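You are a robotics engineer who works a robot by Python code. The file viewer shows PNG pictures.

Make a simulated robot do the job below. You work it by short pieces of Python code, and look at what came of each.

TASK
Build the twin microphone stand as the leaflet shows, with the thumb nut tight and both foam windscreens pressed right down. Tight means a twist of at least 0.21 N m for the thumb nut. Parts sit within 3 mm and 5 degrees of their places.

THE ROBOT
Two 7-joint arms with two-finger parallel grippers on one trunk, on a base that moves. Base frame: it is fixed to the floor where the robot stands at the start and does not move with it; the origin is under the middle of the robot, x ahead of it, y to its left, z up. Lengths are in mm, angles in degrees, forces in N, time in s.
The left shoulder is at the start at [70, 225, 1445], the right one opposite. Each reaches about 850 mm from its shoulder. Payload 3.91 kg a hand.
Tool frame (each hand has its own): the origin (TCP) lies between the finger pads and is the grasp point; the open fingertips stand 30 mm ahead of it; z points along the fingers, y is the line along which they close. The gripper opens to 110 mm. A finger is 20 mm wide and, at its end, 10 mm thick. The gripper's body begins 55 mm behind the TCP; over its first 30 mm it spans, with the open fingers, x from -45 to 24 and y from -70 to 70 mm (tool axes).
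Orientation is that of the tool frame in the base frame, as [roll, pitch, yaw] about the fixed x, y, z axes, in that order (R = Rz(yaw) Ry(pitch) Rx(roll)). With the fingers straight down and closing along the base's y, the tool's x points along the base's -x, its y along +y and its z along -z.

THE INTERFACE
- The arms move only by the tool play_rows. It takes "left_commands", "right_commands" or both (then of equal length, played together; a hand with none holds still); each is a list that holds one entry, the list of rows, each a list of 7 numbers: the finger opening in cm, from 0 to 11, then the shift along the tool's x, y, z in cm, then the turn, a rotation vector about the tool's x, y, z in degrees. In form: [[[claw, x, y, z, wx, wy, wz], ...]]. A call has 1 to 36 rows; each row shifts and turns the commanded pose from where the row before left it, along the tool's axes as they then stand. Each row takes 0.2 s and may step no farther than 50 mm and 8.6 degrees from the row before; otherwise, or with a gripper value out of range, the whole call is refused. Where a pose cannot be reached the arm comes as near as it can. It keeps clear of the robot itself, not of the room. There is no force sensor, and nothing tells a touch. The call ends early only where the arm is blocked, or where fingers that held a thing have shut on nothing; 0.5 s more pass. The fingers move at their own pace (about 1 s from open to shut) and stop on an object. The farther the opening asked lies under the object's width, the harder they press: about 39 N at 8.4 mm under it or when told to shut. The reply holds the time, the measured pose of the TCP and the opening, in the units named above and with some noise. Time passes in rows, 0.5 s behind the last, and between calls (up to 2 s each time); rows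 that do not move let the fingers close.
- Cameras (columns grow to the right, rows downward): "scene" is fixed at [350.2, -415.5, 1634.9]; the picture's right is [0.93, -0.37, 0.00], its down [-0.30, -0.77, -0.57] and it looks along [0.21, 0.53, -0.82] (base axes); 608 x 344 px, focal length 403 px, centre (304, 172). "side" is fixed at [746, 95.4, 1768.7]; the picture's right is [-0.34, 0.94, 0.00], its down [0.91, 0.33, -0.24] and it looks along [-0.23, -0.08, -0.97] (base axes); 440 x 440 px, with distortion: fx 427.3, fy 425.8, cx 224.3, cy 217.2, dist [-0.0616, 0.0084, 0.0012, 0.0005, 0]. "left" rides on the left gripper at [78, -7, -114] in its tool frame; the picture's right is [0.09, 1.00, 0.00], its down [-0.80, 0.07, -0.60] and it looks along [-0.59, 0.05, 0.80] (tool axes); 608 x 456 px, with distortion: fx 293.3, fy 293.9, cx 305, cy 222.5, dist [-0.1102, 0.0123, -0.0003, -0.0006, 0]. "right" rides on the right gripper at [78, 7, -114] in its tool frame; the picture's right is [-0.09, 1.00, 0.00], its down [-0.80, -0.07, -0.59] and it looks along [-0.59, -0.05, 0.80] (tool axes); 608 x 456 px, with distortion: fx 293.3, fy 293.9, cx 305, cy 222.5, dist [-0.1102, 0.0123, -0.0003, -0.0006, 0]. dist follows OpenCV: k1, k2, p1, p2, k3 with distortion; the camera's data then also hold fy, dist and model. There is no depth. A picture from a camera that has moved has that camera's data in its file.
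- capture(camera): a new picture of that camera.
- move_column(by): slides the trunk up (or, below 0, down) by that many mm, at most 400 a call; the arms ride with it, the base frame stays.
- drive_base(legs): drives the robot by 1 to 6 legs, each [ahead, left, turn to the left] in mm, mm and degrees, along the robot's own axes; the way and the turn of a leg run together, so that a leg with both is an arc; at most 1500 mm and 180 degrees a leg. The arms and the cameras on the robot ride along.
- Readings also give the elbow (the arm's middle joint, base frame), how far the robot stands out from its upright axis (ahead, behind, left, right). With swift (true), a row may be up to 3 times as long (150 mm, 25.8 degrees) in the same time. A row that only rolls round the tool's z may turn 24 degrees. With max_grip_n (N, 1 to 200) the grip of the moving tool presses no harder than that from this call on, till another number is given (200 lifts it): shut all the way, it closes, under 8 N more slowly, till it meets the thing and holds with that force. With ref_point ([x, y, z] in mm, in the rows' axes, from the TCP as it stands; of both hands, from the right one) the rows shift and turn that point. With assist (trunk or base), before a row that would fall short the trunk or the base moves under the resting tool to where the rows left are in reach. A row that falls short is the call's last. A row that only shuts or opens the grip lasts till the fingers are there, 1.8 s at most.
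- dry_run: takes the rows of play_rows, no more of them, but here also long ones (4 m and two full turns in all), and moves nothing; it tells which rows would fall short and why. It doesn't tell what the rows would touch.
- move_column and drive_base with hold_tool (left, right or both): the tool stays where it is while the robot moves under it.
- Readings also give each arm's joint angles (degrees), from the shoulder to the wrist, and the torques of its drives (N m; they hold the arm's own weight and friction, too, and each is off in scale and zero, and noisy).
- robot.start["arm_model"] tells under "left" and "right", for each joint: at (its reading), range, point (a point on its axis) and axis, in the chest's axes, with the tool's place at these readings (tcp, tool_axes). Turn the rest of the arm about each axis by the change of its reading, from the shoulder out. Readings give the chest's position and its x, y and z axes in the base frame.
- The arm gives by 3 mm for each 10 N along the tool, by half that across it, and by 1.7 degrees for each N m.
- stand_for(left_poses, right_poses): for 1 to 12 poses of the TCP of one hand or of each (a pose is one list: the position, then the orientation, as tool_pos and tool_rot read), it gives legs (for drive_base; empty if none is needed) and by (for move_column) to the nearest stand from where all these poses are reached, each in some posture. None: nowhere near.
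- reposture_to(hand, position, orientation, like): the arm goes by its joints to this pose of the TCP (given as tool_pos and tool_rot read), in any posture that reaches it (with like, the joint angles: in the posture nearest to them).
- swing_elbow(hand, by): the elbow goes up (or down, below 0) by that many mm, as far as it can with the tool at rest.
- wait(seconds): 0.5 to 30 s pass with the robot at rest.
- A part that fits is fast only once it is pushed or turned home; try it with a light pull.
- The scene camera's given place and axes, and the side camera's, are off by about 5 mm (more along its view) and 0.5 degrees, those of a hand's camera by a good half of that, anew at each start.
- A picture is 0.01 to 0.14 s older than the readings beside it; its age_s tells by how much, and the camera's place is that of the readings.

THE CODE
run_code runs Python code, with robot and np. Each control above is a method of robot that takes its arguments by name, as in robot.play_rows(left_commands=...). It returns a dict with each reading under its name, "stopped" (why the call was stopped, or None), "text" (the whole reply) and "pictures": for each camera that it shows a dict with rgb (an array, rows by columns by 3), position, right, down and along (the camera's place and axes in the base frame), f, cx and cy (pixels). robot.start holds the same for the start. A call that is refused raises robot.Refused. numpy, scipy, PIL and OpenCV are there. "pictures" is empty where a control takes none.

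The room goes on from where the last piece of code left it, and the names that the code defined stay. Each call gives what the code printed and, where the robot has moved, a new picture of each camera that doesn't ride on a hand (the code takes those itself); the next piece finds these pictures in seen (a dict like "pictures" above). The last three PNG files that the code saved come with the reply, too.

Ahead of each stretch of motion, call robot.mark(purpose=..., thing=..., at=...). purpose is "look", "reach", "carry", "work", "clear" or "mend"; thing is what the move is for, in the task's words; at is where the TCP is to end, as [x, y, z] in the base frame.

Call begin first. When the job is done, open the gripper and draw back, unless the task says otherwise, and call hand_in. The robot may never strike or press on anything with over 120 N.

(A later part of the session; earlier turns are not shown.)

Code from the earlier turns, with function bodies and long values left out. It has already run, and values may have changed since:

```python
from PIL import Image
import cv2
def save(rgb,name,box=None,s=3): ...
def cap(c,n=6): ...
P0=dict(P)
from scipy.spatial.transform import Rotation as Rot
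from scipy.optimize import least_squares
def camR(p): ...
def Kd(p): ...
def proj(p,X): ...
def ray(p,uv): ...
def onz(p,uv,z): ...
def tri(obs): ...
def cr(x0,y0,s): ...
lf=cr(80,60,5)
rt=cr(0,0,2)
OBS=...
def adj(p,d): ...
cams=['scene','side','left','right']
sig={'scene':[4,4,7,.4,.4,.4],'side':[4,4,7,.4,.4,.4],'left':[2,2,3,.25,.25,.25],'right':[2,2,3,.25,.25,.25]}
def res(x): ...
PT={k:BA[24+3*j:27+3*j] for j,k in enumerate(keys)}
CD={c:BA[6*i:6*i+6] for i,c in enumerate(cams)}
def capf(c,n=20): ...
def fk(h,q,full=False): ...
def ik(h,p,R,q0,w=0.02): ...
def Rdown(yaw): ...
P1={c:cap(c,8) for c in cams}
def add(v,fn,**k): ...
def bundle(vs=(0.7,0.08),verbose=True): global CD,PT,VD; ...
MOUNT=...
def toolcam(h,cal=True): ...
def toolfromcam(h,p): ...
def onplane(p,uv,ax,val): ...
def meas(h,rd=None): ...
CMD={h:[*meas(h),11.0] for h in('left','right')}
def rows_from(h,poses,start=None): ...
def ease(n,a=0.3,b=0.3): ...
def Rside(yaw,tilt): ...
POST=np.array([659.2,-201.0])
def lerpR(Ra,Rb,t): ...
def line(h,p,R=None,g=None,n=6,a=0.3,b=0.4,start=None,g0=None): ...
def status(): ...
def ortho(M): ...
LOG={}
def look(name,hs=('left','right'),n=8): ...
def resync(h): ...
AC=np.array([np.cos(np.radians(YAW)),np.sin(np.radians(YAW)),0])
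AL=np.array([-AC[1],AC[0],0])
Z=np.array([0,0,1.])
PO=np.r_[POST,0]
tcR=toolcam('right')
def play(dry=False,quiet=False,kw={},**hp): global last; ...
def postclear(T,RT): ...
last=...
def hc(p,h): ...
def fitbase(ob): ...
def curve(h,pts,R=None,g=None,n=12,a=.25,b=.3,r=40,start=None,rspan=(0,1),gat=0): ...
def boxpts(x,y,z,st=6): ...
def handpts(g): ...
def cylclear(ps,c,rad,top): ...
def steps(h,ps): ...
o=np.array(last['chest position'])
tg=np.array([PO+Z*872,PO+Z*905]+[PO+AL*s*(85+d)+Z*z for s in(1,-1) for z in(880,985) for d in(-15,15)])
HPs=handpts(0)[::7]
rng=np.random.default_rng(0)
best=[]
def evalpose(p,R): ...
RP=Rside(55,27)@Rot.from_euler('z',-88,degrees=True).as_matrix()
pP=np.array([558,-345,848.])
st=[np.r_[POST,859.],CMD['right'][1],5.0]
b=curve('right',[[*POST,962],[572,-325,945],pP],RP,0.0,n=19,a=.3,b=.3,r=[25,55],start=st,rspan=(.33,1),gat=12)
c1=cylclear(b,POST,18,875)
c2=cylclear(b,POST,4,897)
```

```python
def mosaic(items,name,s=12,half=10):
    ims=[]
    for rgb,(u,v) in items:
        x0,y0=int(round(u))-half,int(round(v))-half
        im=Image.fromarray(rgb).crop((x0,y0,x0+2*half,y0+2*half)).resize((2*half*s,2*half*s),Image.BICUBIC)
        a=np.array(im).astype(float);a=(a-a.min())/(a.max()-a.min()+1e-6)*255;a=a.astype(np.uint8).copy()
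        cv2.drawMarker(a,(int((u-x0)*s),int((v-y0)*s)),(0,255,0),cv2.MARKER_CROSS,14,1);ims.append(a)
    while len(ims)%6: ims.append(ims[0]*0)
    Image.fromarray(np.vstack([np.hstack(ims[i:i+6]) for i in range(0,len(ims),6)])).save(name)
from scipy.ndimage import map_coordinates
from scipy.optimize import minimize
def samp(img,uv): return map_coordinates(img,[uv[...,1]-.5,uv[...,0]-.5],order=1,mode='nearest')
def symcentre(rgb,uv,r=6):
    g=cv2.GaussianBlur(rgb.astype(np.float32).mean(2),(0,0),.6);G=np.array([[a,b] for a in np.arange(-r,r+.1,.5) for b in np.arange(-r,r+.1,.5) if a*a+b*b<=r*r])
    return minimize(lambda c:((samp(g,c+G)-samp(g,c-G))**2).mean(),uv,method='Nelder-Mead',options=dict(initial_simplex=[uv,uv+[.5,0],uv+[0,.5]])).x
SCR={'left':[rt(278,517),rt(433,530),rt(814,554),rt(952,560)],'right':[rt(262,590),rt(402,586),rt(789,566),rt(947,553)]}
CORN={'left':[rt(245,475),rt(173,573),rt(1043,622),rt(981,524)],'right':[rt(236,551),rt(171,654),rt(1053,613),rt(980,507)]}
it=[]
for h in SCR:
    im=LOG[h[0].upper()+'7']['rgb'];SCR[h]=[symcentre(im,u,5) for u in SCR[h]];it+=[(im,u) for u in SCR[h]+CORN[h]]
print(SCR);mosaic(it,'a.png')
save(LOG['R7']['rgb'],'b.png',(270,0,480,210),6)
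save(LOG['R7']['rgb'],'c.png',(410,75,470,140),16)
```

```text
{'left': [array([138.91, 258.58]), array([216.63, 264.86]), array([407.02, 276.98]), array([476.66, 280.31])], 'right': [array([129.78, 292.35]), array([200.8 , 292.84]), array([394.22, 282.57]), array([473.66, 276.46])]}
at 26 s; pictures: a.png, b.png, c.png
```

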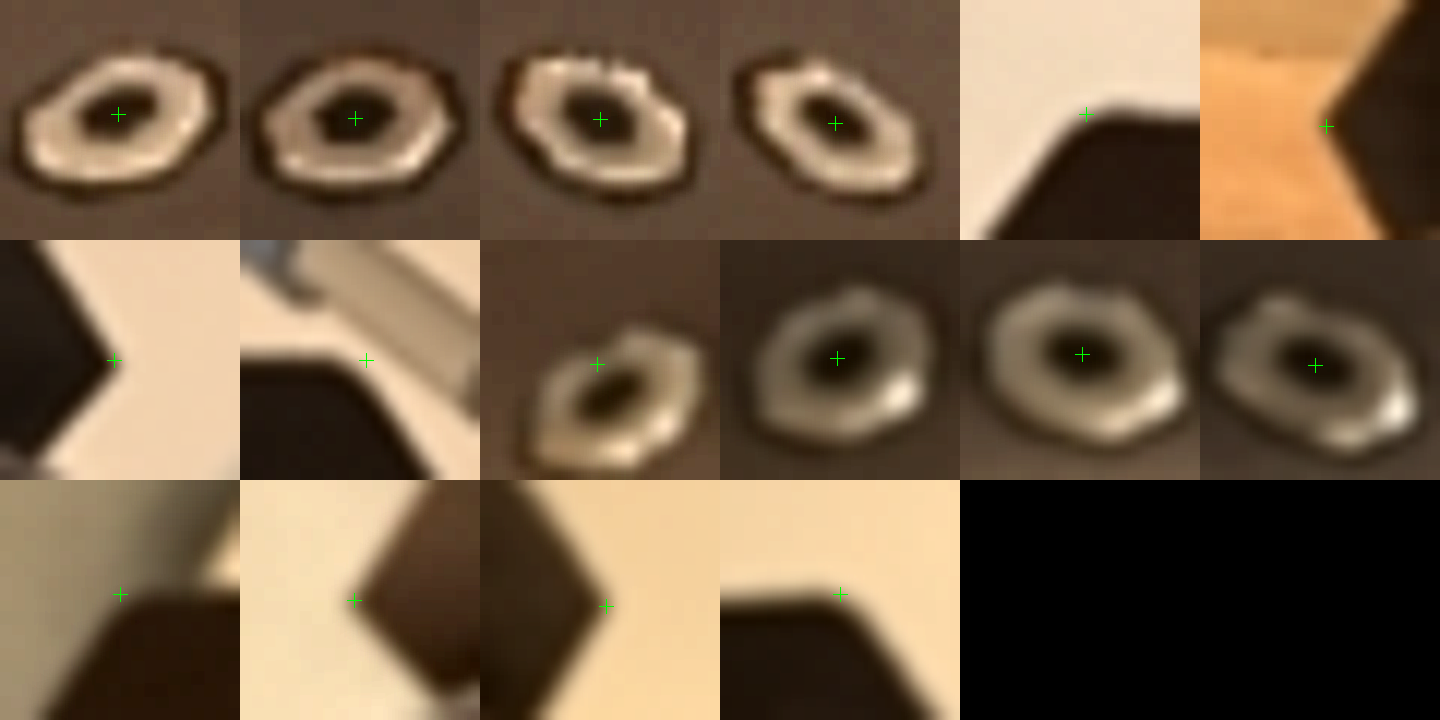

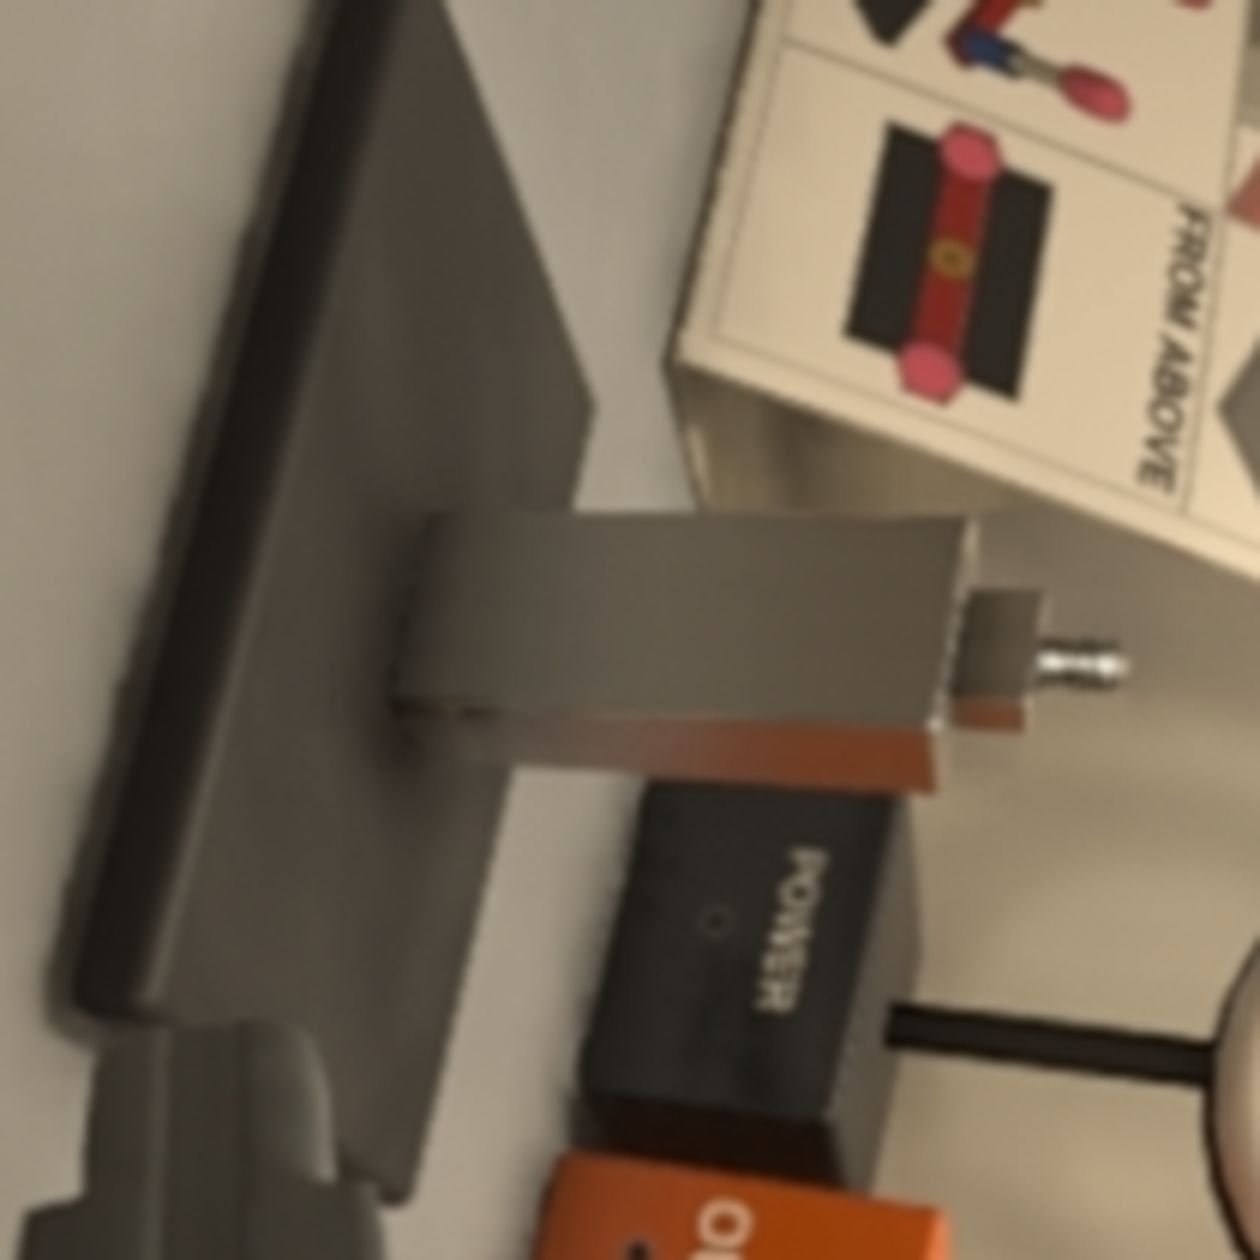

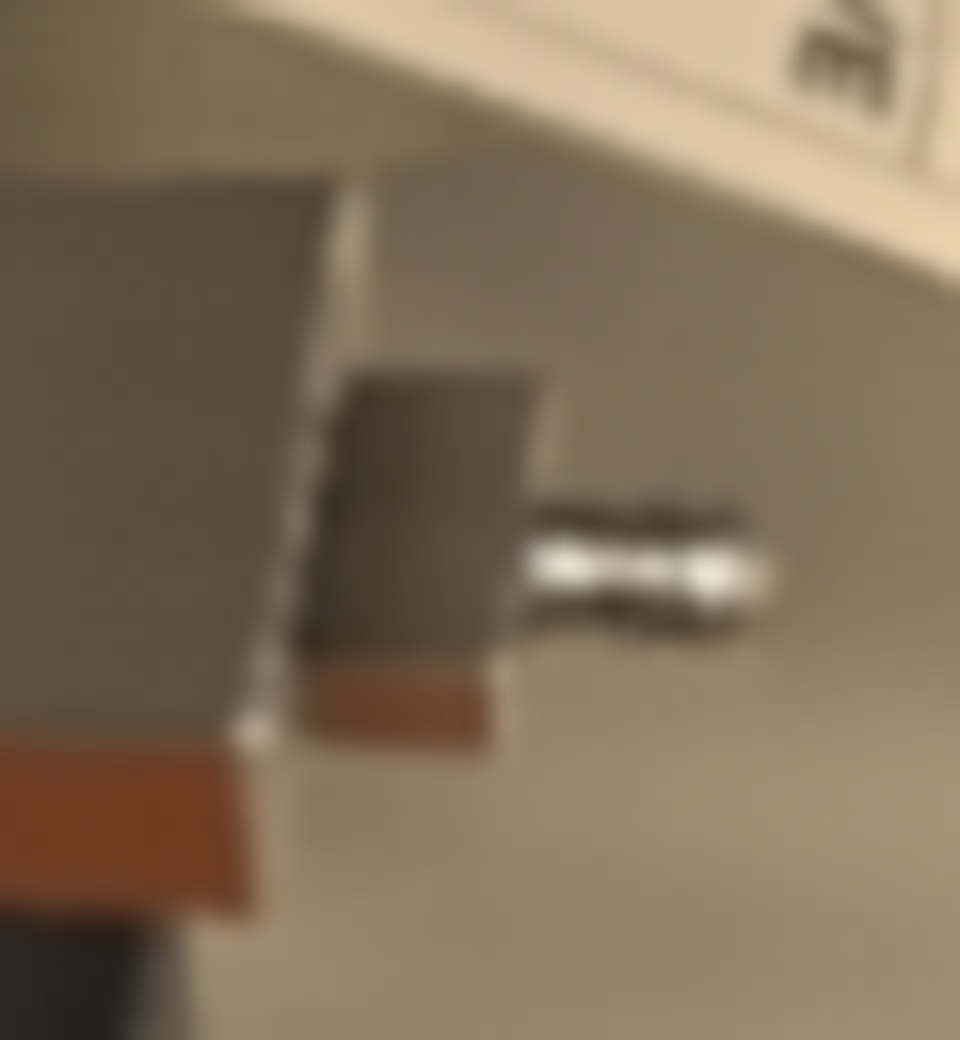

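```python
SCR['right'][0]=np.array([130.9,295.0])
PRM={};PRI={}
def par(n,v,s=None):
    PRM[n]=np.atleast_1d(np.array(v,float))
    if s is not None: PRI[n]=(PRM[n].copy(),np.array(s,float))
for c in cams:
    par('c_'+c,np.zeros(6),sig[c]);PRM['c_'+c]=CD[c].copy()
VW={'scene':('scene',P0['scene']),'side':('side',P0['side']),'Tleft':('left',toolcam('left',False)),'Tright':('right',toolcam('right',False))}
def mkview(name,h,p,ms):
    T,R=toolfromcam(h,p);T=.85*ms[0]+.15*T;R=lerpR(ms[1],R,.5)
    q=dict(p);q['position']=T+R@MOUNT[h][0];q['right'],q['down'],q['along']=(R@MOUNT[h][1]).T;q['T']=T;q['R']=R
    VW[name]=(h,q);return q
m1={'left':(np.array([704.3,154.9,1038.8]),Rot.from_euler('xyz',[-179.9,-.2,-179.9],degrees=True).as_matrix()),'right':(np.array([582.3,-308.2,1070.6]),Rot.from_euler('xyz',[-179.9,-.2,-179.9],degrees=True).as_matrix())}
for h in('left','right'):
    mkview(h[0].upper()+'0',h,P0[h],meas(h,robot.start));mkview(h[0].upper()+'1',h,P1[h],m1[h])
for k,p in LOG.items(): mkview(k,'left' if k[0]=='L' else 'right',p,p['meas'])
def view(v,prm=None):
    prm=prm or PRM;c,p=VW[v];return adj(p,prm['c_'+c]+prm.get('v_'+v,0))
OB=[]
def ob(v,fn,uv,s=.35):
    if v[0] in 'LR' and 'v_'+v not in PRM: par('v_'+v,np.zeros(6),[.35,.35,.35,.06,.06,.06])
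    OB.append((v,fn,np.array(uv,float),s))
def free(n,x0):
    if n not in PRM: par(n,x0,[30,30,30])
    f=lambda p:p[n];f.n=n;return f
def rig(ps,a,l,z):
    t=np.radians(ps[2]);return np.array([ps[0]+a*np.cos(t)-l*np.sin(t),ps[1]+a*np.sin(t)+l*np.cos(t),z])
par('bd',[55.8,83.8,788.7,11,16.3,874.7,4.5,8.5,884,895],[5]*10)
for n,v in(('b0',[659.2,-201,9.8]),('b1',[588,-257,12.4]),('b2',[659,-199,9.8])): par(n,v,[20,20,10])
def bp(pose,k):
    def f(p):
        d=p['bd']
        if k=='s': return rig(p[pose],0,0,d[9])
        a,l,z={'b':d[0:3],'p':d[3:6],'q':d[[3,4,2]],'k':d[6:9],'j':d[[6,7,5]]}[k[0]]
        return rig(p[pose],a*(1 if k[1]=='f' else -1),l*(1 if k[2]=='+' else -1),z)
    f.n=pose+k;return f
par('rd',[14.7,104.8,85,5,9.5,795.5],[5]*6);par('r0',[602.7,250.8,10.3],[20,20,10])
def rp(k):
    def f(p):
        d=p['rd'];sg=1 if k[-1]=='+' else -1
        if k=='m': a=l=0
        elif k[0]=='h': a,l=0,d[2]*sg
        elif k[0]=='s': a,l=d[3]*(1 if k[1]=='f' else -1),d[4]*sg
        else: a,l=d[0]*(1 if k[0]=='f' else -1),d[1]*sg
        return rig(p['r0'],a,l,d[5])
    f.n='bar'+k;return f
vm={'left':'L0','right':'R0'}
for k,oo in OBS.items():
    fn=rp(k[4:]) if k[:3]=='bar' else bp('b0','b'+k[5:]) if k[:4]=='base' else bp('b0','p'+k[5:]) if k[:4]=='post' else free(k,PT[k])
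    for v,uv in oo.items(): ob(vm.get(v,v),fn,uv,.5 if (v=='right' or k[:4] in('base','post')) else .35)
def many(v,c,mk,d,s=.35):
    for k,xy in d.items(): ob(v,mk(k),c(*xy),s)
c3=cr(200,0,5)
many('L3',c3,rp,{'h+':(591,30),'h-':(477,1164),'sn+':(493,645),'sf+':(568,648),'sf-':(553,768),'sn-':(483,764)},.3)
fr=lambda k:free(k,[620,270,800])
many('L3',c3,fr,{'nut':(168,383),'st+f-':(103,178),'st+f+':(103,88),'st-f+':(115,893)})
many('L3',cr(340,40,6),fr,{'micA':(888,484),'cbn+':(97,655),'mbn-':(184,428),'mbf-':(563,490)},.6)
many('L1',cr(270,0,4.5),fr,{'cbn+':(612,196),'mbn-':(752,198),'mbf-':(725,390)})
many('L0',lf,fr,{'mbn-':(777,709),'st+f-':(833,333),'st+f+':(866,330),'st-f+':(443,357)})
many('R4',cr(260,85,10),lambda k:bp('b1',k),{'pn+':(205,462),'pf+':(543,436),'pf-':(570,893),'pn-':(262,913),'qn+':(282,137),'qf+':(519,122),'jn+':(305,572),'jf+':(460,562),'kn+':(307,635),'kf+':(460,622),'s':(386,838)},.5)
many('R4',rt,lambda k:bp('b1',k),{'bn+':(444,37),'bf+':(731,10)},.8)
many('R6',rt,lambda k:bp('b2',k),{'bn+':(376,48),'bf+':(799,3),'bf-':(766,492),'qn+':(574,272),'qf+':(640,268),'pn+':(549,418),'pf+':(657,413),'jn+':(582,454),'jf+':(630,451),'kn+':(581,488),'kf+':(632,485)},.8)
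many('R7',cr(410,75,16),lambda k:bp('b2',k),{'pn+':(345,177),'pn-':(246,737),'pf-':(258,918),'jn+':(343,373),'jn-':(297,662),'kn+':(545,372),'kn-':(498,665),'kf-':(500,756),'s':(768,575)},.5)
many('R7',cr(270,0,6),lambda k:bp('b2',k),{'bf+':(597,407),'bn-':(140,1012),'bf-':(410,1205),'qn+':(428,513),'qn-':(388,700)},1.)
par('scr',[14,-66,26,47,13,-55,-75,58],[5]*8)
for h in SCR:
    for i,(j,sg) in enumerate([(3,-1),(2,-1),(2,1),(3,1)]):
        fn=lambda p,j=j,sg=sg:np.array([p['scr'][0],sg*p['scr'][j],p['scr'][1]]);fn.n='scr%d'%i;ob('T'+h,fn,SCR[h][i],.3)
    for i,(j,sg) in enumerate([(5,-1),(6,-1),(6,1),(5,1)]):
        fn=lambda p,j=j,sg=sg:np.array([p['scr'][4],sg*p['scr'][7],p['scr'][j]]);fn.n='cor%d'%i;ob('T'+h,fn,CORN[h][i],.8)
def solve(show=True):
    names=list(PRM);sz=np.cumsum([0]+[len(PRM[n]) for n in names]);vs=sorted({o[0] for o in OB});G={v:[o for o in OB if o[0]==v] for v in vs}
    UV={v:np.array([o[2] for o in G[v]]) for v in vs};SG={v:np.array([[o[3]] for o in G[v]]) for v in vs}
    un=lambda x:{n:x[sz[i]:sz[i+1]] for i,n in enumerate(names)}
    def res(x):
        p=un(x);r=[(p[n]-m)/s for n,(m,s) in PRI.items()]
        for v in vs: r.append(((proj(view(v,p),[o[1](p) for o in G[v]])-UV[v])/SG[v]).ravel())
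        return np.concatenate(r)
    s=least_squares(res,np.concatenate([PRM[n] for n in names]),loss='soft_l1',f_scale=2,x_scale='jac',max_nfev=25)
    PRM.update(un(s.x));sd_=un(np.sqrt(np.diag(np.linalg.pinv(s.jac.T@s.jac))))
    print('cost',s.cost,len(s.fun)-len(s.x))
    for n in names:
        if show is True or any(n.startswith(k) for k in show): print(n,PRM[n],'+-',sd_[n])
    for v in vs:
        e=proj(view(v),[o[1](PRM) for o in G[v]])-UV[v]
        bad={o[1].n:ee.round(1).tolist() for o,ee in zip(G[v],e) if abs(ee).max()>2.2*o[3]}
        if bad: print(v,bad)
solve()
```

```text
cost 290.2157033485618 316
c_scene [ 2.25 -0.64  1.97  0.43 -0.02 -0.24] +- [2.85 2.84 1.93 0.16 0.16 0.12]
c_side [ 3.72 -2.63  6.36  0.04 -0.21 -0.04] +- [2.74 2.81 1.59 0.17 0.16 0.09]
c_left [-0.82  3.1  -1.13  0.14  0.02 -0.16] +- [0.32 0.81 0.89 0.11 0.09 0.05]
c_right [ 1.06 -1.38  0.31  0.01 -0.24 -0.22] +- [0.31 0.77 0.88 0.1  0.07 0.05]
bd [ 55.82  83.35 792.9   10.63  16.23 877.56   4.88   8.25 888.47 900.78] +- [0.22 0.25 0.9  0.11 0.12 0.87 0.12 0.16 0.89 0.95]
b0 [ 658.83 -201.05    9.92] +- [0.74 0.56 0.17]
b1 [ 589.1  -258.16   12.28] +- [0.55 0.83 0.26]
b2 [ 659.84 -200.28    9.95] +- [0.43 0.8  0.18]
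rd [ 14.62 104.77  85.08   5.29   9.15 797.01] +- [0.19 0.24 0.22 0.11 0.14 1.17]
r0 [601.75 249.89  10.38] +- [0.57 0.47 0.09]
tray_n- [507.93  97.58 783.3 ] +- [0.7  0.67 1.36]
v_L0 [-0.01 -0.19 -0.37  0.04 -0.03  0.02] +- [0.33 0.34 0.39 0.06 0.06 0.05]
tray_n+ [466.27 394.   782.14] +- [0.75 0.71 2.06]
tray_f+ [682.28 424.12 784.39] +- [0.79 0.83 1.56]
v_L1 [ 0.06  0.06  0.28 -0.01 -0.05 -0.01] +- [0.32 0.32 0.35 0.05 0.06 0.05]
tray_f- [723.46 127.82 785.9 ] +- [0.74 0.63 1.43]
v_R1 [ 0.11 -0.06 -0.14  0.02  0.02  0.03] +- [0.34 0.33 0.35 0.06 0.05 0.06]
nut [545.3  280.99 800.03] +- [0.61 0.51 1.28]
v_R0 [-0.19  0.05 -0.16 -0.03 -0.05 -0.06] +- [0.35 0.33 0.35 0.05 0.05 0.06]
clipA [673.63 165.   844.09] +- [0.65 0.54 1.88]
clipB [664.12 235.77 839.63] +- [0.63 0.57 1.39]
micA [653.15 313.79 899.5 ] +- [0.58 0.57 1.15]
micB [642.89 381.84 901.43] +- [0.64 1.26 1.74]
v_L3 [ 0.64 -1.1  -0.22  0.08  0.09 -0.05] +- [0.5  0.57 0.34 0.07 0.08 0.06]
st+f- [526.21 299.28 768.45] +- [ 3.53  1.76 15.11]
st+f+ [527.74 311.39 782.22] +- [ 3.94  1.09 16.33]
st-f+ [547.32 202.63 796.01] +- [0.64 0.82 1.65]
cbn+ [639.16 256.21 801.4 ] +- [0.65 0.56 1.46]
mbn- [635.1  286.69 812.21] +- [0.64 0.56 1.38]
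mbf- [679.69 289.27 809.72] +- [1.59 2.34 6.1 ]
v_R4 [-0.34 -0.45  0.04  0.05 -0.04 -0.01] +- [0.41 0.44 0.34 0.07 0.06 0.06]
v_R6 [-0.1  -0.96  0.08  0.02 -0.01  0.  ] +- [0.34 0.51 0.32 0.06 0.06 0.06]
v_R7 [-0.75 -0.06  0.03  0.01 -0.09 -0.03] +- [0.54 0.32 0.34 0.06 0.08 0.06]
scr [ 19.67 -61.36  25.93  47.21  17.7  -51.29 -70.81  57.7 ] +- [1.96 1.81 0.86 1.56 2.   2.08 1.54 1.87]
L0 {'barn+': [-0.5, 1.7], 'st+f-': [0.9, -12.7], 'st+f+': [2.0, -7.1]}
L1 {'b0bf+': [-1.2, 0.2], 'mbf-': [-4.0, 0.6]}
L3 {'barsn+': [0.1, -0.7], 'mbf-': [-2.4, 4.4]}
R0 {'micA': [1.2, 0.7], 'b0bn-': [-1.3, 0.3]}
R1 {'b0bn+': [0.4, -1.2]}
R6 {'b2qf+': [0.4, -1.8], 'b2pn+': [-0.2, 1.9]}
R7 {'b2qn-': [-2.7, -0.1]}
at 26 s; pictures: none, as the robot has not moved
```

```python
OB[:]=[o_ for o_ in OB if o_[1].n not in('st+f-','st+f+','mbf-','b2qn-')]
for n in('st+f-','st+f+','mbf-'): PRM.pop(n);PRI.pop(n)
def look(name,hs=('left','right'),n=8,sv=True):
    for h in hs:
        k=h[0].upper()+name;p=cap(h,n);LOG[k]=p;p['cmd']=list(CMD[h]);p['meas']=meas(h);q=mkview(k,h,p,p['meas'])
        if h=='left': print(k,'TCP',q['T'],'err',q['T']-CMD[h][0],Rot.from_matrix(q['R']@CMD[h][1].T).as_rotvec(degrees=True))
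        if sv: save(p['rgb'][:300],h+'.png',None,2)
def status(hs=('left',)):
    print('t',last['time'],'chest',last['chest position'])
    for h in hs:
        p,R=meas(h);print(h,p,'err',p-CMD[h][0],'rerr',Rot.from_matrix(R@CMD[h][1].T).as_rotvec(degrees=True),'w',last[h+'_gripper_width'],'\n   q',last[h+'_joint angles'],'tq',last[h+'_joint torques'])
CMD['left'][0]=CMD['left'][0]+[-.6,-.5,.7];CMD['left'][1]=Rot.from_rotvec([.2,-.05,.22],degrees=True).as_matrix()@CMD['left'][1]
BAR=PRM['r0'][:2].copy()
robot.mark(purpose='reach',thing='red cross bar',at=[*map(float,BAR),817.])
a=line('left',[*BAR,817],Rdown(100.38),n=6,b=.55);a+=[(a[-1][0],a[-1][1],0.0)]
print(cylclear(a[:-1],PRM['micA'],12,901),cylclear(a[:-1],PRM['clipB'],18,842))
play(left=a)
look('8',('left',))
```

```text
[38. 24. 18. 18. 12. 12.] [12.  9.  9.  9.  9.  9.]
t 29.0 chest [219.3, -216.6, 1445.3]
left [601.1 249.9 818.5] err [-0.65  0.01  1.5 ] rerr [ 0.12 -0.08 -0.08] w 29.2 
   q [6.4, 5.9, 36.7, 61.2, -2.7, -69.8, -114.4] tq [8.82, 7.34, 0.59, 7.74, -0.2, -0.13, -0.1]
L8 TCP [601.13 250.09 818.19] err [-0.62  0.2   1.19] [ 0.06  0.01 -0.07]
at 29 s; pictures: scene, side, left.png
```

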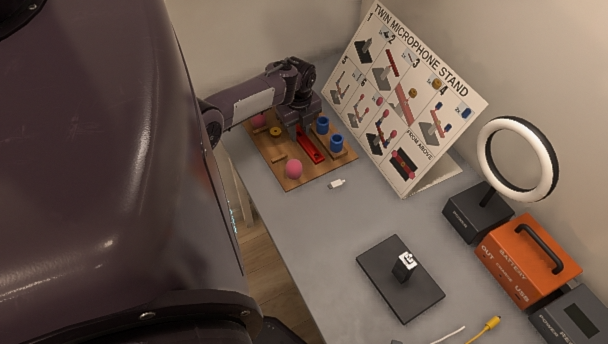

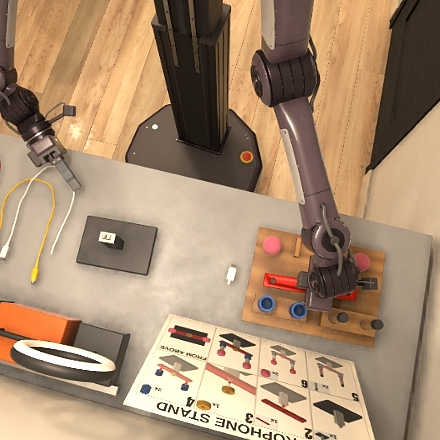

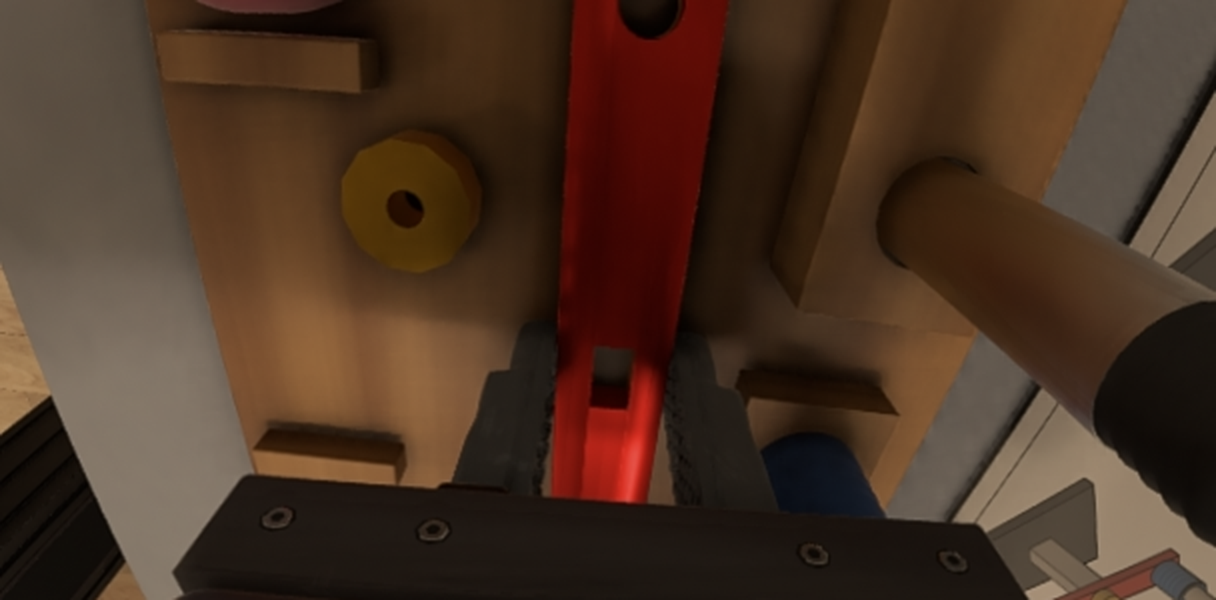

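```python
POST=PRM['b2'][:2].copy();YAW=PRM['b2'][2]
AC=np.array([np.cos(np.radians(YAW)),np.sin(np.radians(YAW)),0]);AL=np.array([-AC[1],AC[0],0]);PO=np.r_[POST,0]
a=curve('left',[[*BAR,885],[620,120,962],[*POST,962],[*POST,943]],Rdown(90+YAW),n=21,a=.25,b=.35,r=[45,80,18])
steps('left',a)
if play(dry=True,left=a):
    robot.mark(purpose='carry',thing='red cross bar, onto the post',at=[*map(float,POST),943.])
    play(left=a)
look('9')
save(LOG['L8']['rgb'],'a.png',(160,0,420,260),5)
```

```text
left 21 max mm 35.03817815139862 deg 0.027569038387393045
every row is in reach
t 34.3 chest [220.9, -218.3, 1445.9]
left [ 658.7 -200.6  944.9] err [-1.14 -0.32  1.9 ] rerr [-0.1  -0.02 -0.05] w 29.1 
   q [7.2, -4.4, -30.7, 82.2, 9.6, -90.4, -58.9] tq [10.18, -5.19, 0.25, 9.46, -0.1, -0.03, -0.09]
L9 TCP [ 658.64 -200.55  944.73] err [-1.2  -0.28  1.73] [-0.11 -0.06 -0.03]
at 34 s; pictures: scene, side, left.png, right.png, a.png
```

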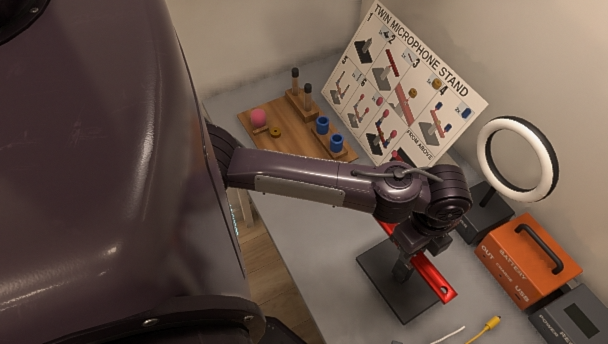

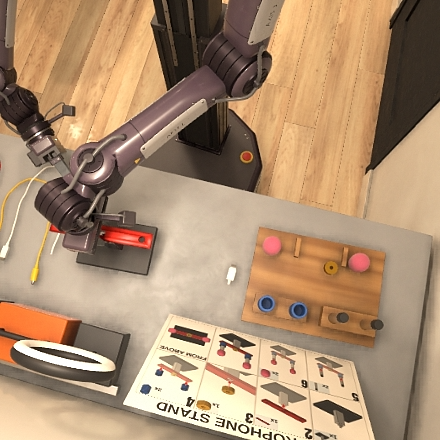

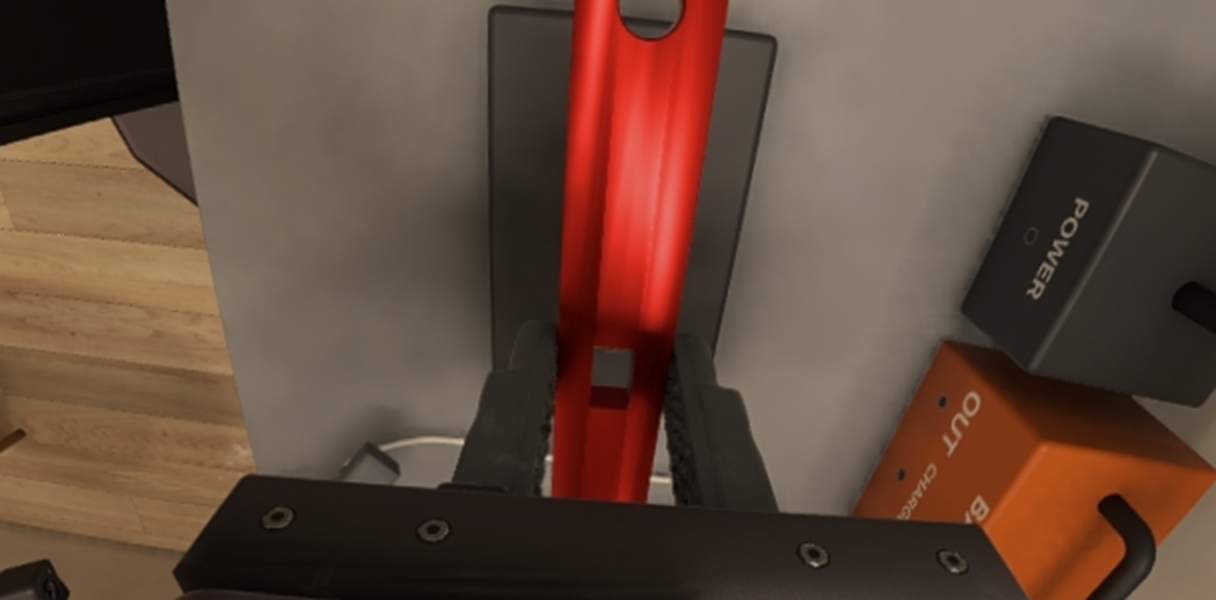

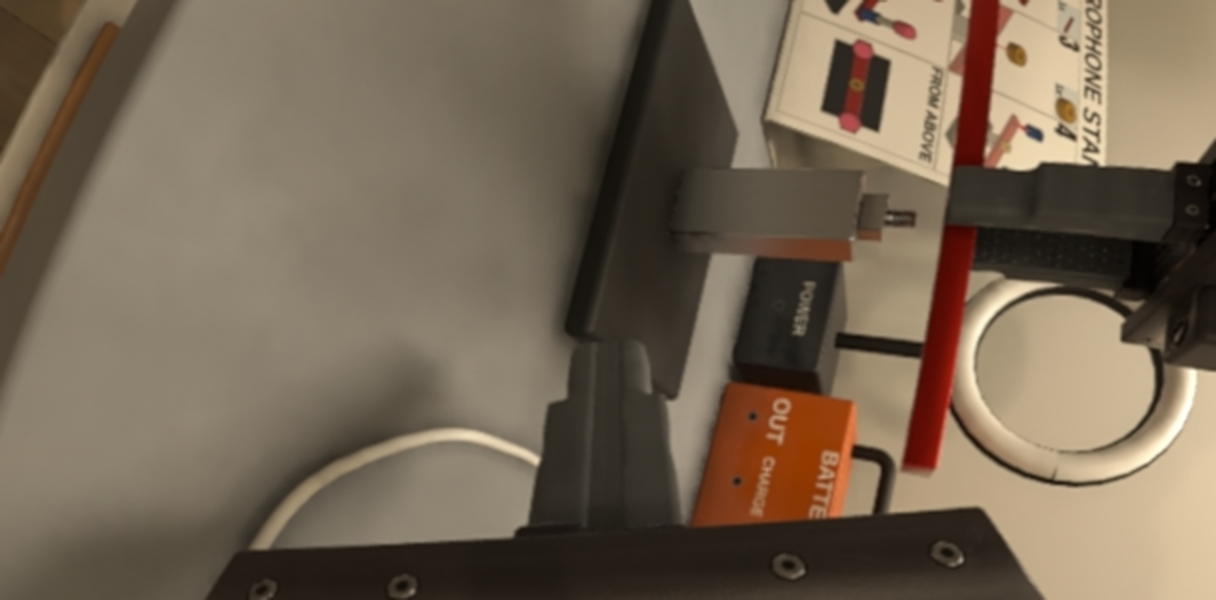

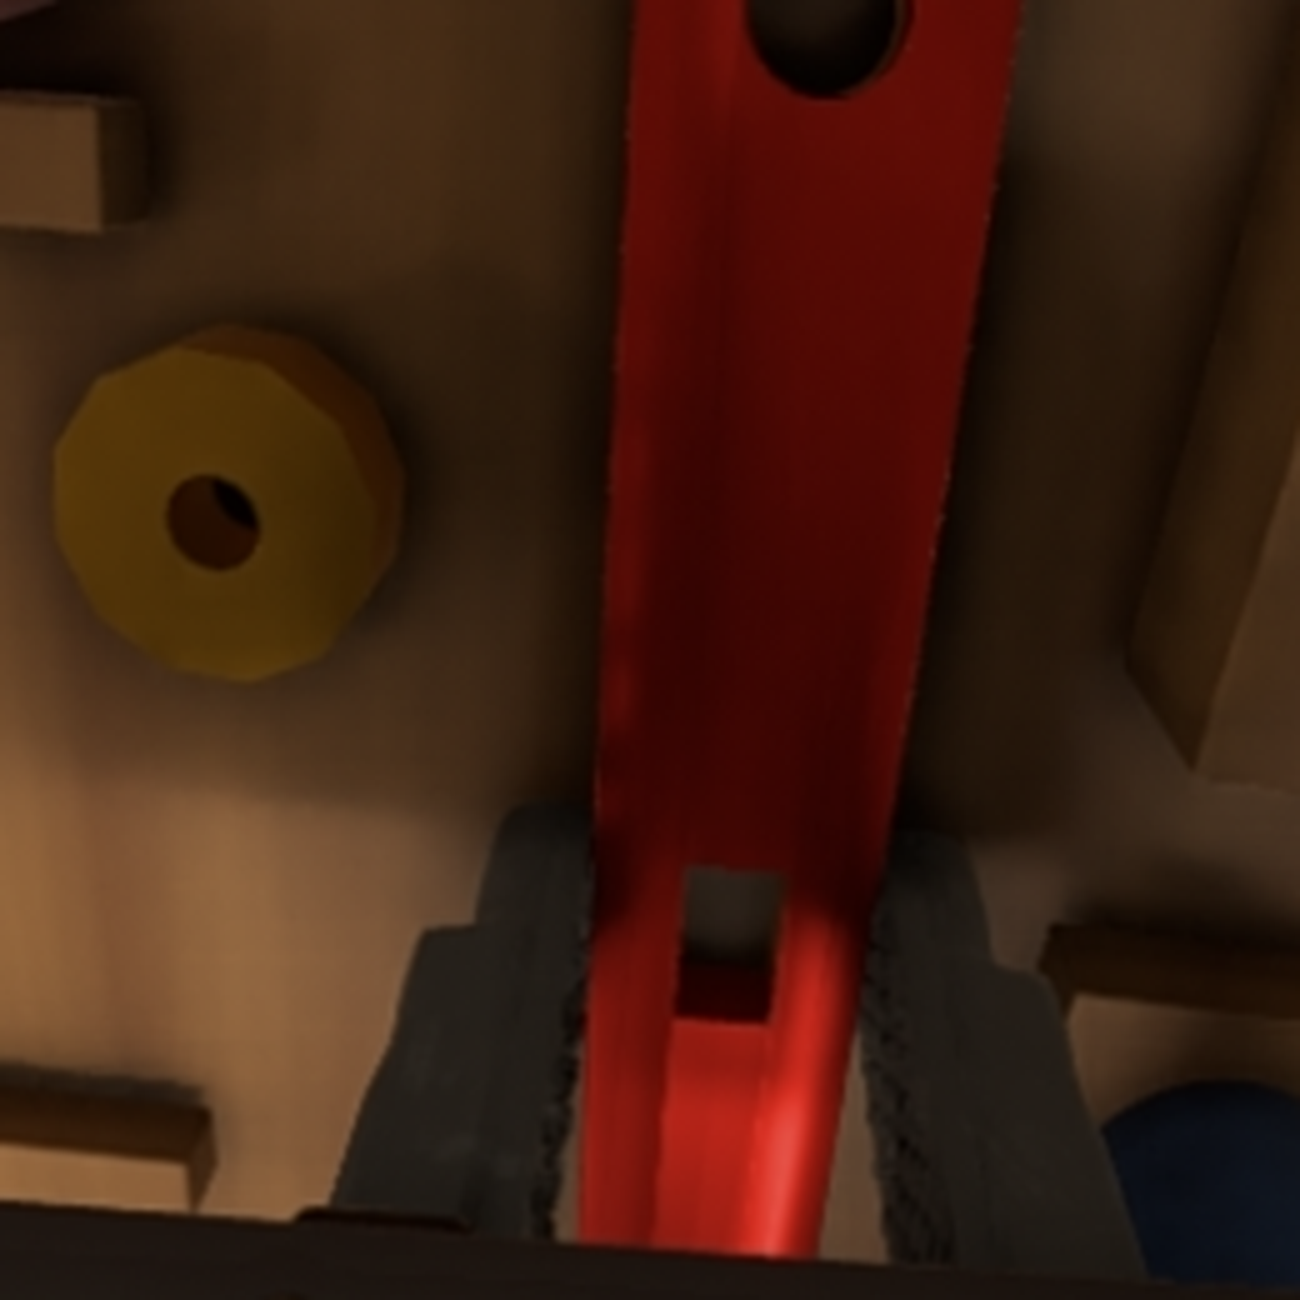

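```python
def edges(cam,X,w=3.0,blur=.6,closed=False,chan=None,minmag=2.0):
    """subpixel edge points near the projected curve X"""
    uv=proj(cam,X);t=np.gradient(uv,axis=0);t/=np.linalg.norm(t,axis=1)[:,None]+1e-9;nn=np.c_[-t[:,1],t[:,0]]
    im=cv2.GaussianBlur(cam['rgb'].astype(np.float32),(0,0),blur);s=np.arange(-w-.5,w+.51,.1)
    pts=uv[:,None]+nn[:,None]*s[None,:,None]
    chs=[im[...,k] for k in range(3)] if chan is None else [im@np.array(chan,np.float32)]
    pr=np.stack([map_coordinates(c,[pts[...,1]-.5,pts[...,0]-.5],order=3,mode='nearest') for c in chs],-1)
    g=np.linalg.norm(pr[:,10:]-pr[:,:-10],axis=-1);i=g.argmax(1);ok=(i>0)&(i<g.shape[1]-1)&(g.max(1)>minmag)&(uv[:,1]>1.5)
    return (uv+nn*s[5:-5][i][:,None])[ok]
def seg(a,b,n=25): return np.linspace(np.array(a,float),np.array(b,float),n)
def circ(c,r,a0=0,a1=360,n=60):
    t=np.radians(np.linspace(a0,a1,n));return np.array(c,float)+r*np.c_[np.cos(t),np.sin(t),0*t]
def overlay(cam,curves,name,box,s,pts=None,gain=1.0):
    im=np.array(Image.fromarray(np.clip(cam['rgb']*float(gain),0,255).astype(np.uint8)).crop(box).resize((int((box[2]-box[0])*s),int((box[3]-box[1])*s)),Image.BICUBIC))
    for i,X in enumerate(curves):
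        uv=(proj(cam,X)-box[:2])*s-.5;cv2.polylines(im,[(uv*16).astype(np.int32)],False,[(0,255,0),(0,255,255),(255,255,0),(255,255,255)][i%4],1,cv2.LINE_AA,4)
    if pts is not None:
        for u in pts: cv2.circle(im,tuple(((u-box[:2])*s).astype(int).tolist()),2,(255,0,255),-1)
    Image.fromarray(im).save(name)
def fitcirc(P):
    A=np.c_[2*P[:,:2],np.ones(len(P))];x=np.linalg.lstsq(A,(P[:,:2]**2).sum(1),rcond=None)[0];x[2]=np.sqrt(x[2]+x[0]**2+x[1]**2)
    s=least_squares(lambda x:np.linalg.norm(P[:,:2]-x[:2],axis=1)-x[2],x,loss='cauchy',f_scale=.15);return np.r_[s.x,np.median(abs(s.fun))]
def bpz(cam,U,z): return np.array([onz(cam,u,z) for u in U])
def loc(X): X=np.atleast_2d(X)-PO;return np.c_[X@AC,X@AL,X[:,2]].squeeze()
def W(a,l,z): return PO+AC*a+AL*l+Z*z
c8=cr(160,0,5)
many('L8',c8,fr,{'nut':(213,523),'mbn-':(1196,770),'cbn+':(1072,994),'st-f+':(190,1162)})
many('L9',rt,lambda k:bp('b2',k),{'bn+':(488.5,5),'bf+':(778.5,36.5)},.6)
solve(('c_l','bd','b2','rd','nut','v_L'))
c=view('L9');zt=PRM['rd'][5]+VW['L9'][1]['T'][2]-VW['L8'][1]['T'][2];print('bar top',zt)
sl=np.array([c8(686,867),c8(788,873),c8(769,1024),c8(674,1017)]);print('slot',loc(bpz(c,sl,zt)),loc(bpz(c,sl,zt)).mean(0))
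zb=PRM['bd'][2]
for a in(-55.8,55.8):
    E=loc(bpz(c,edges(c,seg(W(a,-65,zb),W(a,78,zb),50)),zb));print('plate',np.polyfit(E[:,1],E[:,0],1)*[57.3,1])
for a in(-14.6,14.6):
    E=loc(bpz(c,edges(c,seg(W(a-1,12,zt),W(a-1,80,zt),50),chan=[1,-1,0]),zt));print('bar',np.polyfit(E[:,1],E[:,0],1)*[57.3,1])
print('TCP',loc(VW['L9'][1]['T']))
save(LOG['R9']['rgb'],'a.png',(410,60,560,250),7)
```

```text
cost 103.23209382025487 314
c_left [-0.35  2.31 -2.72  0.02 -0.14 -0.16] +- [0.29 0.66 0.83 0.1  0.08 0.05]
bd [ 56.01  83.39 793.84  10.65  16.25 878.77   4.89   8.31 889.73 902.04] +- [0.21 0.23 0.75 0.11 0.12 0.71 0.12 0.16 0.74 0.81]
b2 [ 659.64 -199.61    9.84] +- [0.35 0.54 0.15]
rd [ 14.62 104.51  84.92   5.27   9.13 799.07] +- [0.19 0.22 0.21 0.11 0.14 1.05]
v_L0 [-0.14 -0.04 -0.06 -0.   -0.04  0.02] +- [0.33 0.31 0.33 0.05 0.06 0.05]
v_L1 [ 0.17  0.11 -0.    0.02 -0.01  0.  ] +- [0.32 0.31 0.31 0.05 0.05 0.05]
nut [544.54 280.67 801.65] +- [0.39 0.42 1.13]
v_L3 [-0.04 -0.01  0.06 -0.01  0.03 -0.03] +- [0.28 0.27 0.29 0.05 0.06 0.06]
v_L8 [ 0.25  0.16  0.07 -0.01  0.03 -0.01] +- [0.29 0.28 0.3  0.06 0.06 0.06]
v_L9 [-0.01 -0.09  0.07  0.   -0.   -0.  ] +- [0.32 0.33 0.34 0.06 0.06 0.06]
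L0 {'barn+': [-0.4, 1.7]}
R0 {'micA': [1.4, 0.7], 'b0bn-': [-1.2, 0.3]}
R1 {'b0bn+': [0.4, -1.5]}
R6 {'b2qf+': [0.4, -1.9], 'b2pn+': [-0.2, 2.0]}
bar top 925.6099373187244
slot [[ -6.74   8.18 925.61]
 [  3.82   8.44 925.61]
 [  3.81 -10.26 925.61]
 [ -6.74 -10.28 925.61]] [ -1.46  -0.98 925.61]
plate [  0.24 -57.11]
plate [ 0.19 56.92]
bar [  0.26 -16.39]
bar [ 0.13 13.4 ]
TCP [ -1.23  -0.06 944.73]
at 34 s; pictures: a.png
```

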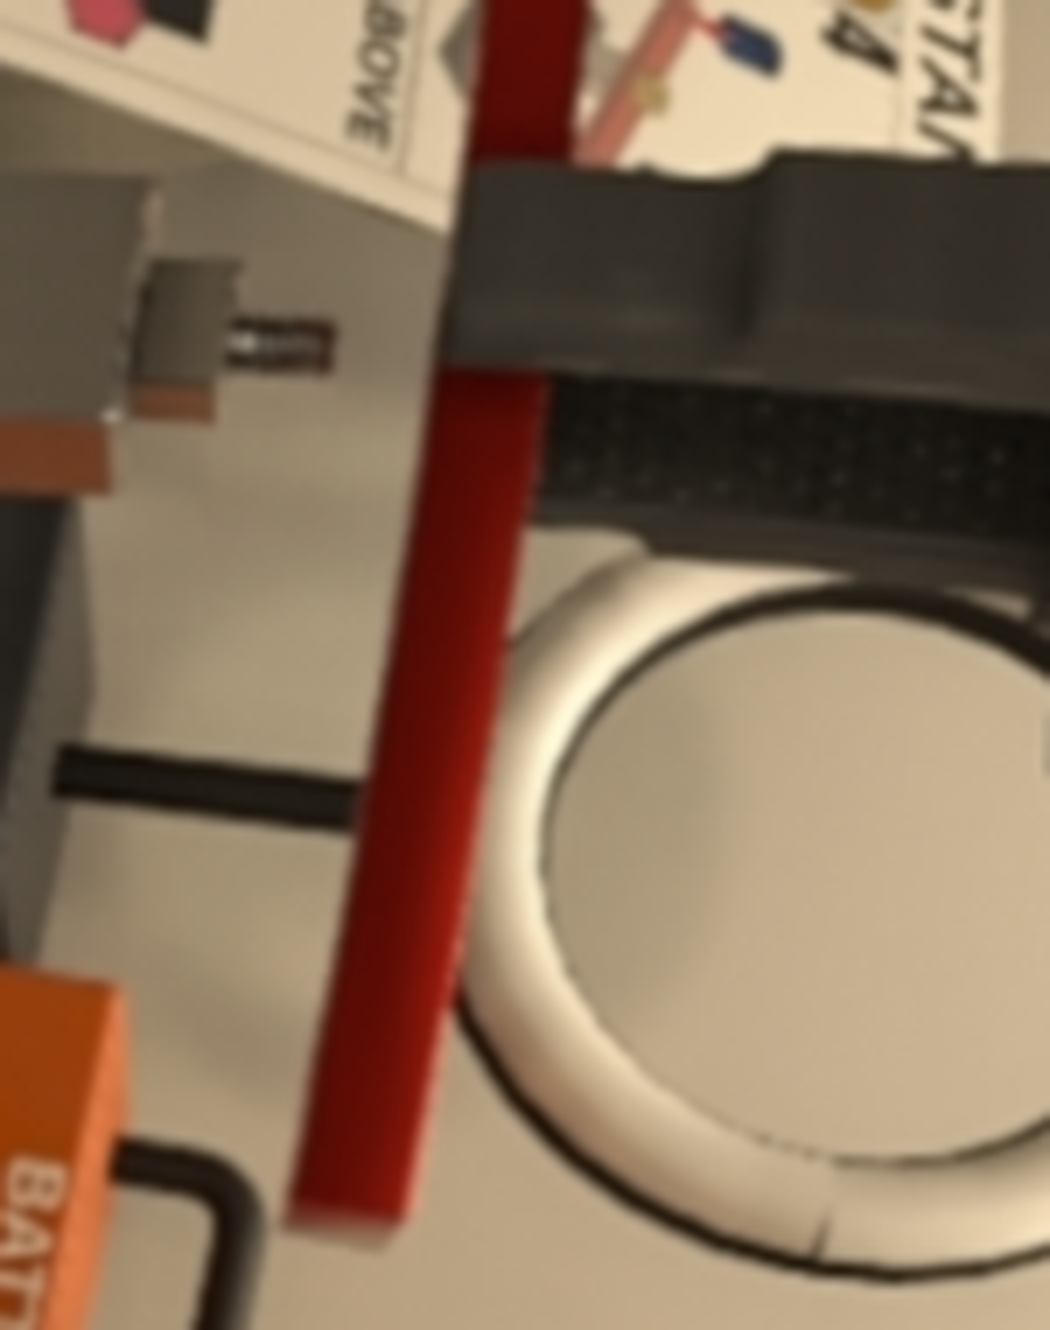

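```python
def rel(da=0,dl=0,dz=0,z=None):
    p=CMD['left'][0]+AC*da+AL*dl+Z*dz
    if z is not None: p[2]=z
    return p
play(left=curve('left',[rel(1.35,1.7,z=933),rel(1.35,1.7,z=920.5)],n=5,a=.2,b=.5,r=4))
look('10',sv=False)
save(LOG['L10']['rgb']*1.0,'a.png',(275,155,335,225),14)
save(LOG['R10']['rgb'],'b.png',(400,60,550,250),5)
```

```text
t 35.5 chest [220.9, -218.3, 1445.9]
left [ 659.1 -199.8  921.8] err [-1.78 -1.43  1.3 ] rerr [-0.1  -0.02 -0.05] w 29.1 
   q [7.5, -5.0, -29.9, 78.0, 9.0, -86.8, -59.1] tq [10.67, -5.55, 0.17, 9.44, -0.08, -0.07, -0.11]
L10 TCP [ 659.15 -199.64  921.65] err [-1.72 -1.26  1.15] [-0.07  0.03  0.01]
at 36 s; pictures: scene, side, a.png, b.png
```

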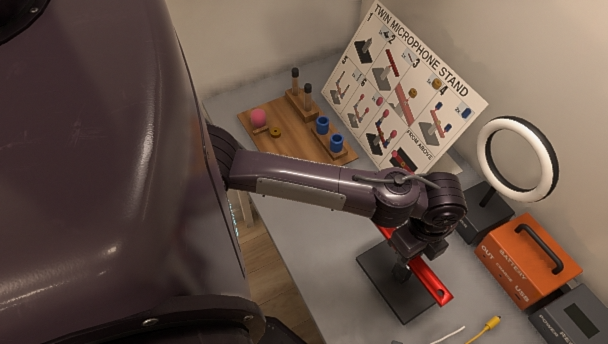

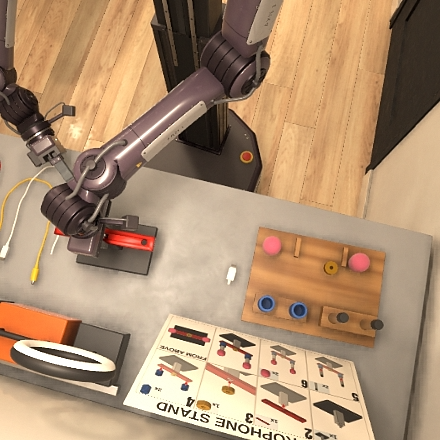

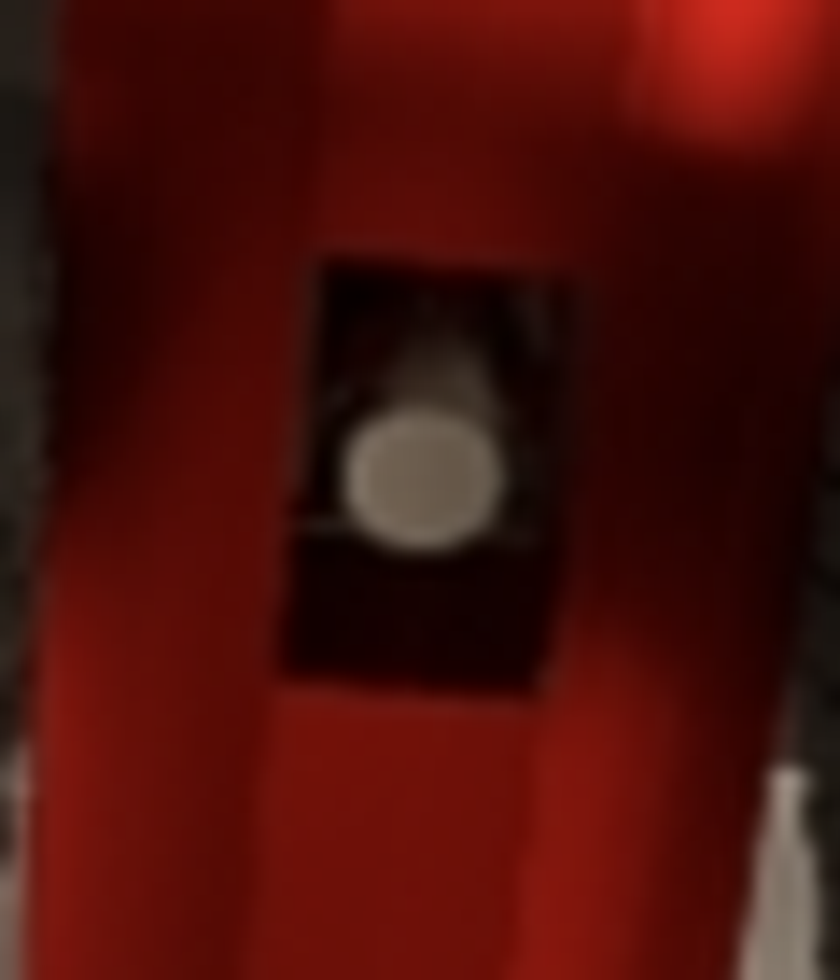

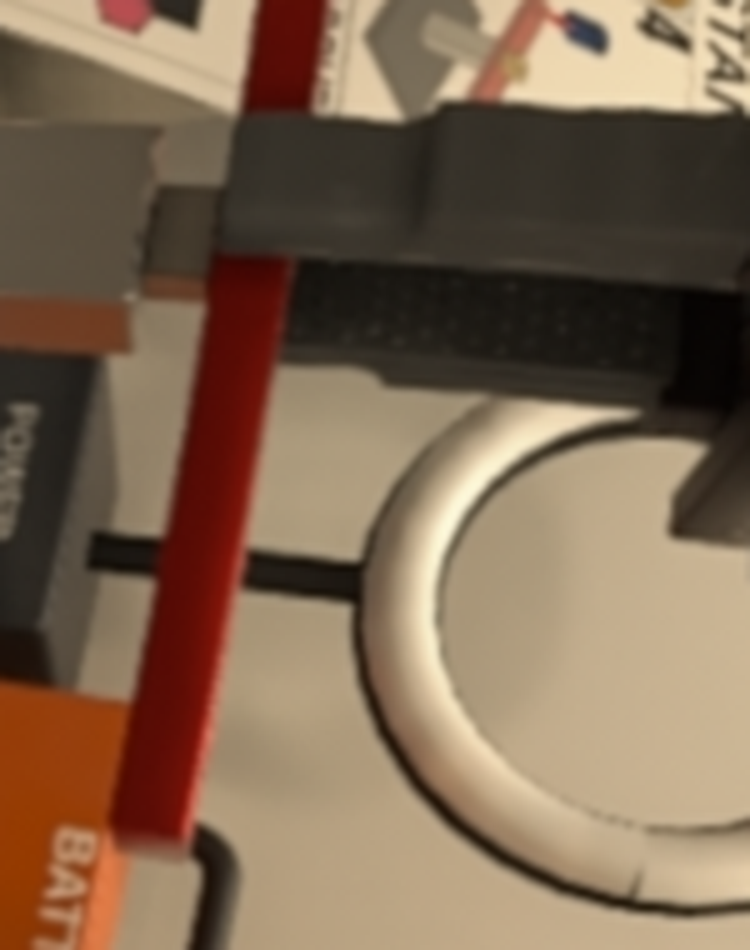

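```python
robot.mark(purpose='carry',thing='red cross bar, down over the key',at=[*map(float,POST),909.])
play(left=line('left',rel(-.4,-.2,z=905),n=6,a=.2,b=.3))
look('11',sv=False)
save(LOG['L11']['rgb']*1.0,'a.png',(275,155,335,225),14)
save(LOG['R11']['rgb'],'b.png',(400,60,550,250),5)
```

```text
t 36.8 chest [218.0, -219.3, 1444.6]
left [ 658.6 -199.7  910.2] err [-1.92 -1.06  5.2 ] rerr [-0.1  -0.02 -0.05] w 29.1 
   q [7.6, -6.2, -30.1, 75.3, 15.6, -84.6, -65.1] tq [9.02, -4.29, -0.23, 6.49, 0.01, 0.32, -0.04]
L11 TCP [ 658.67 -199.62  910.01] err [-1.84 -0.98  5.01] [-0.05 -0.05 -0.05]
at 37 s; pictures: scene, side, a.png, b.png
```

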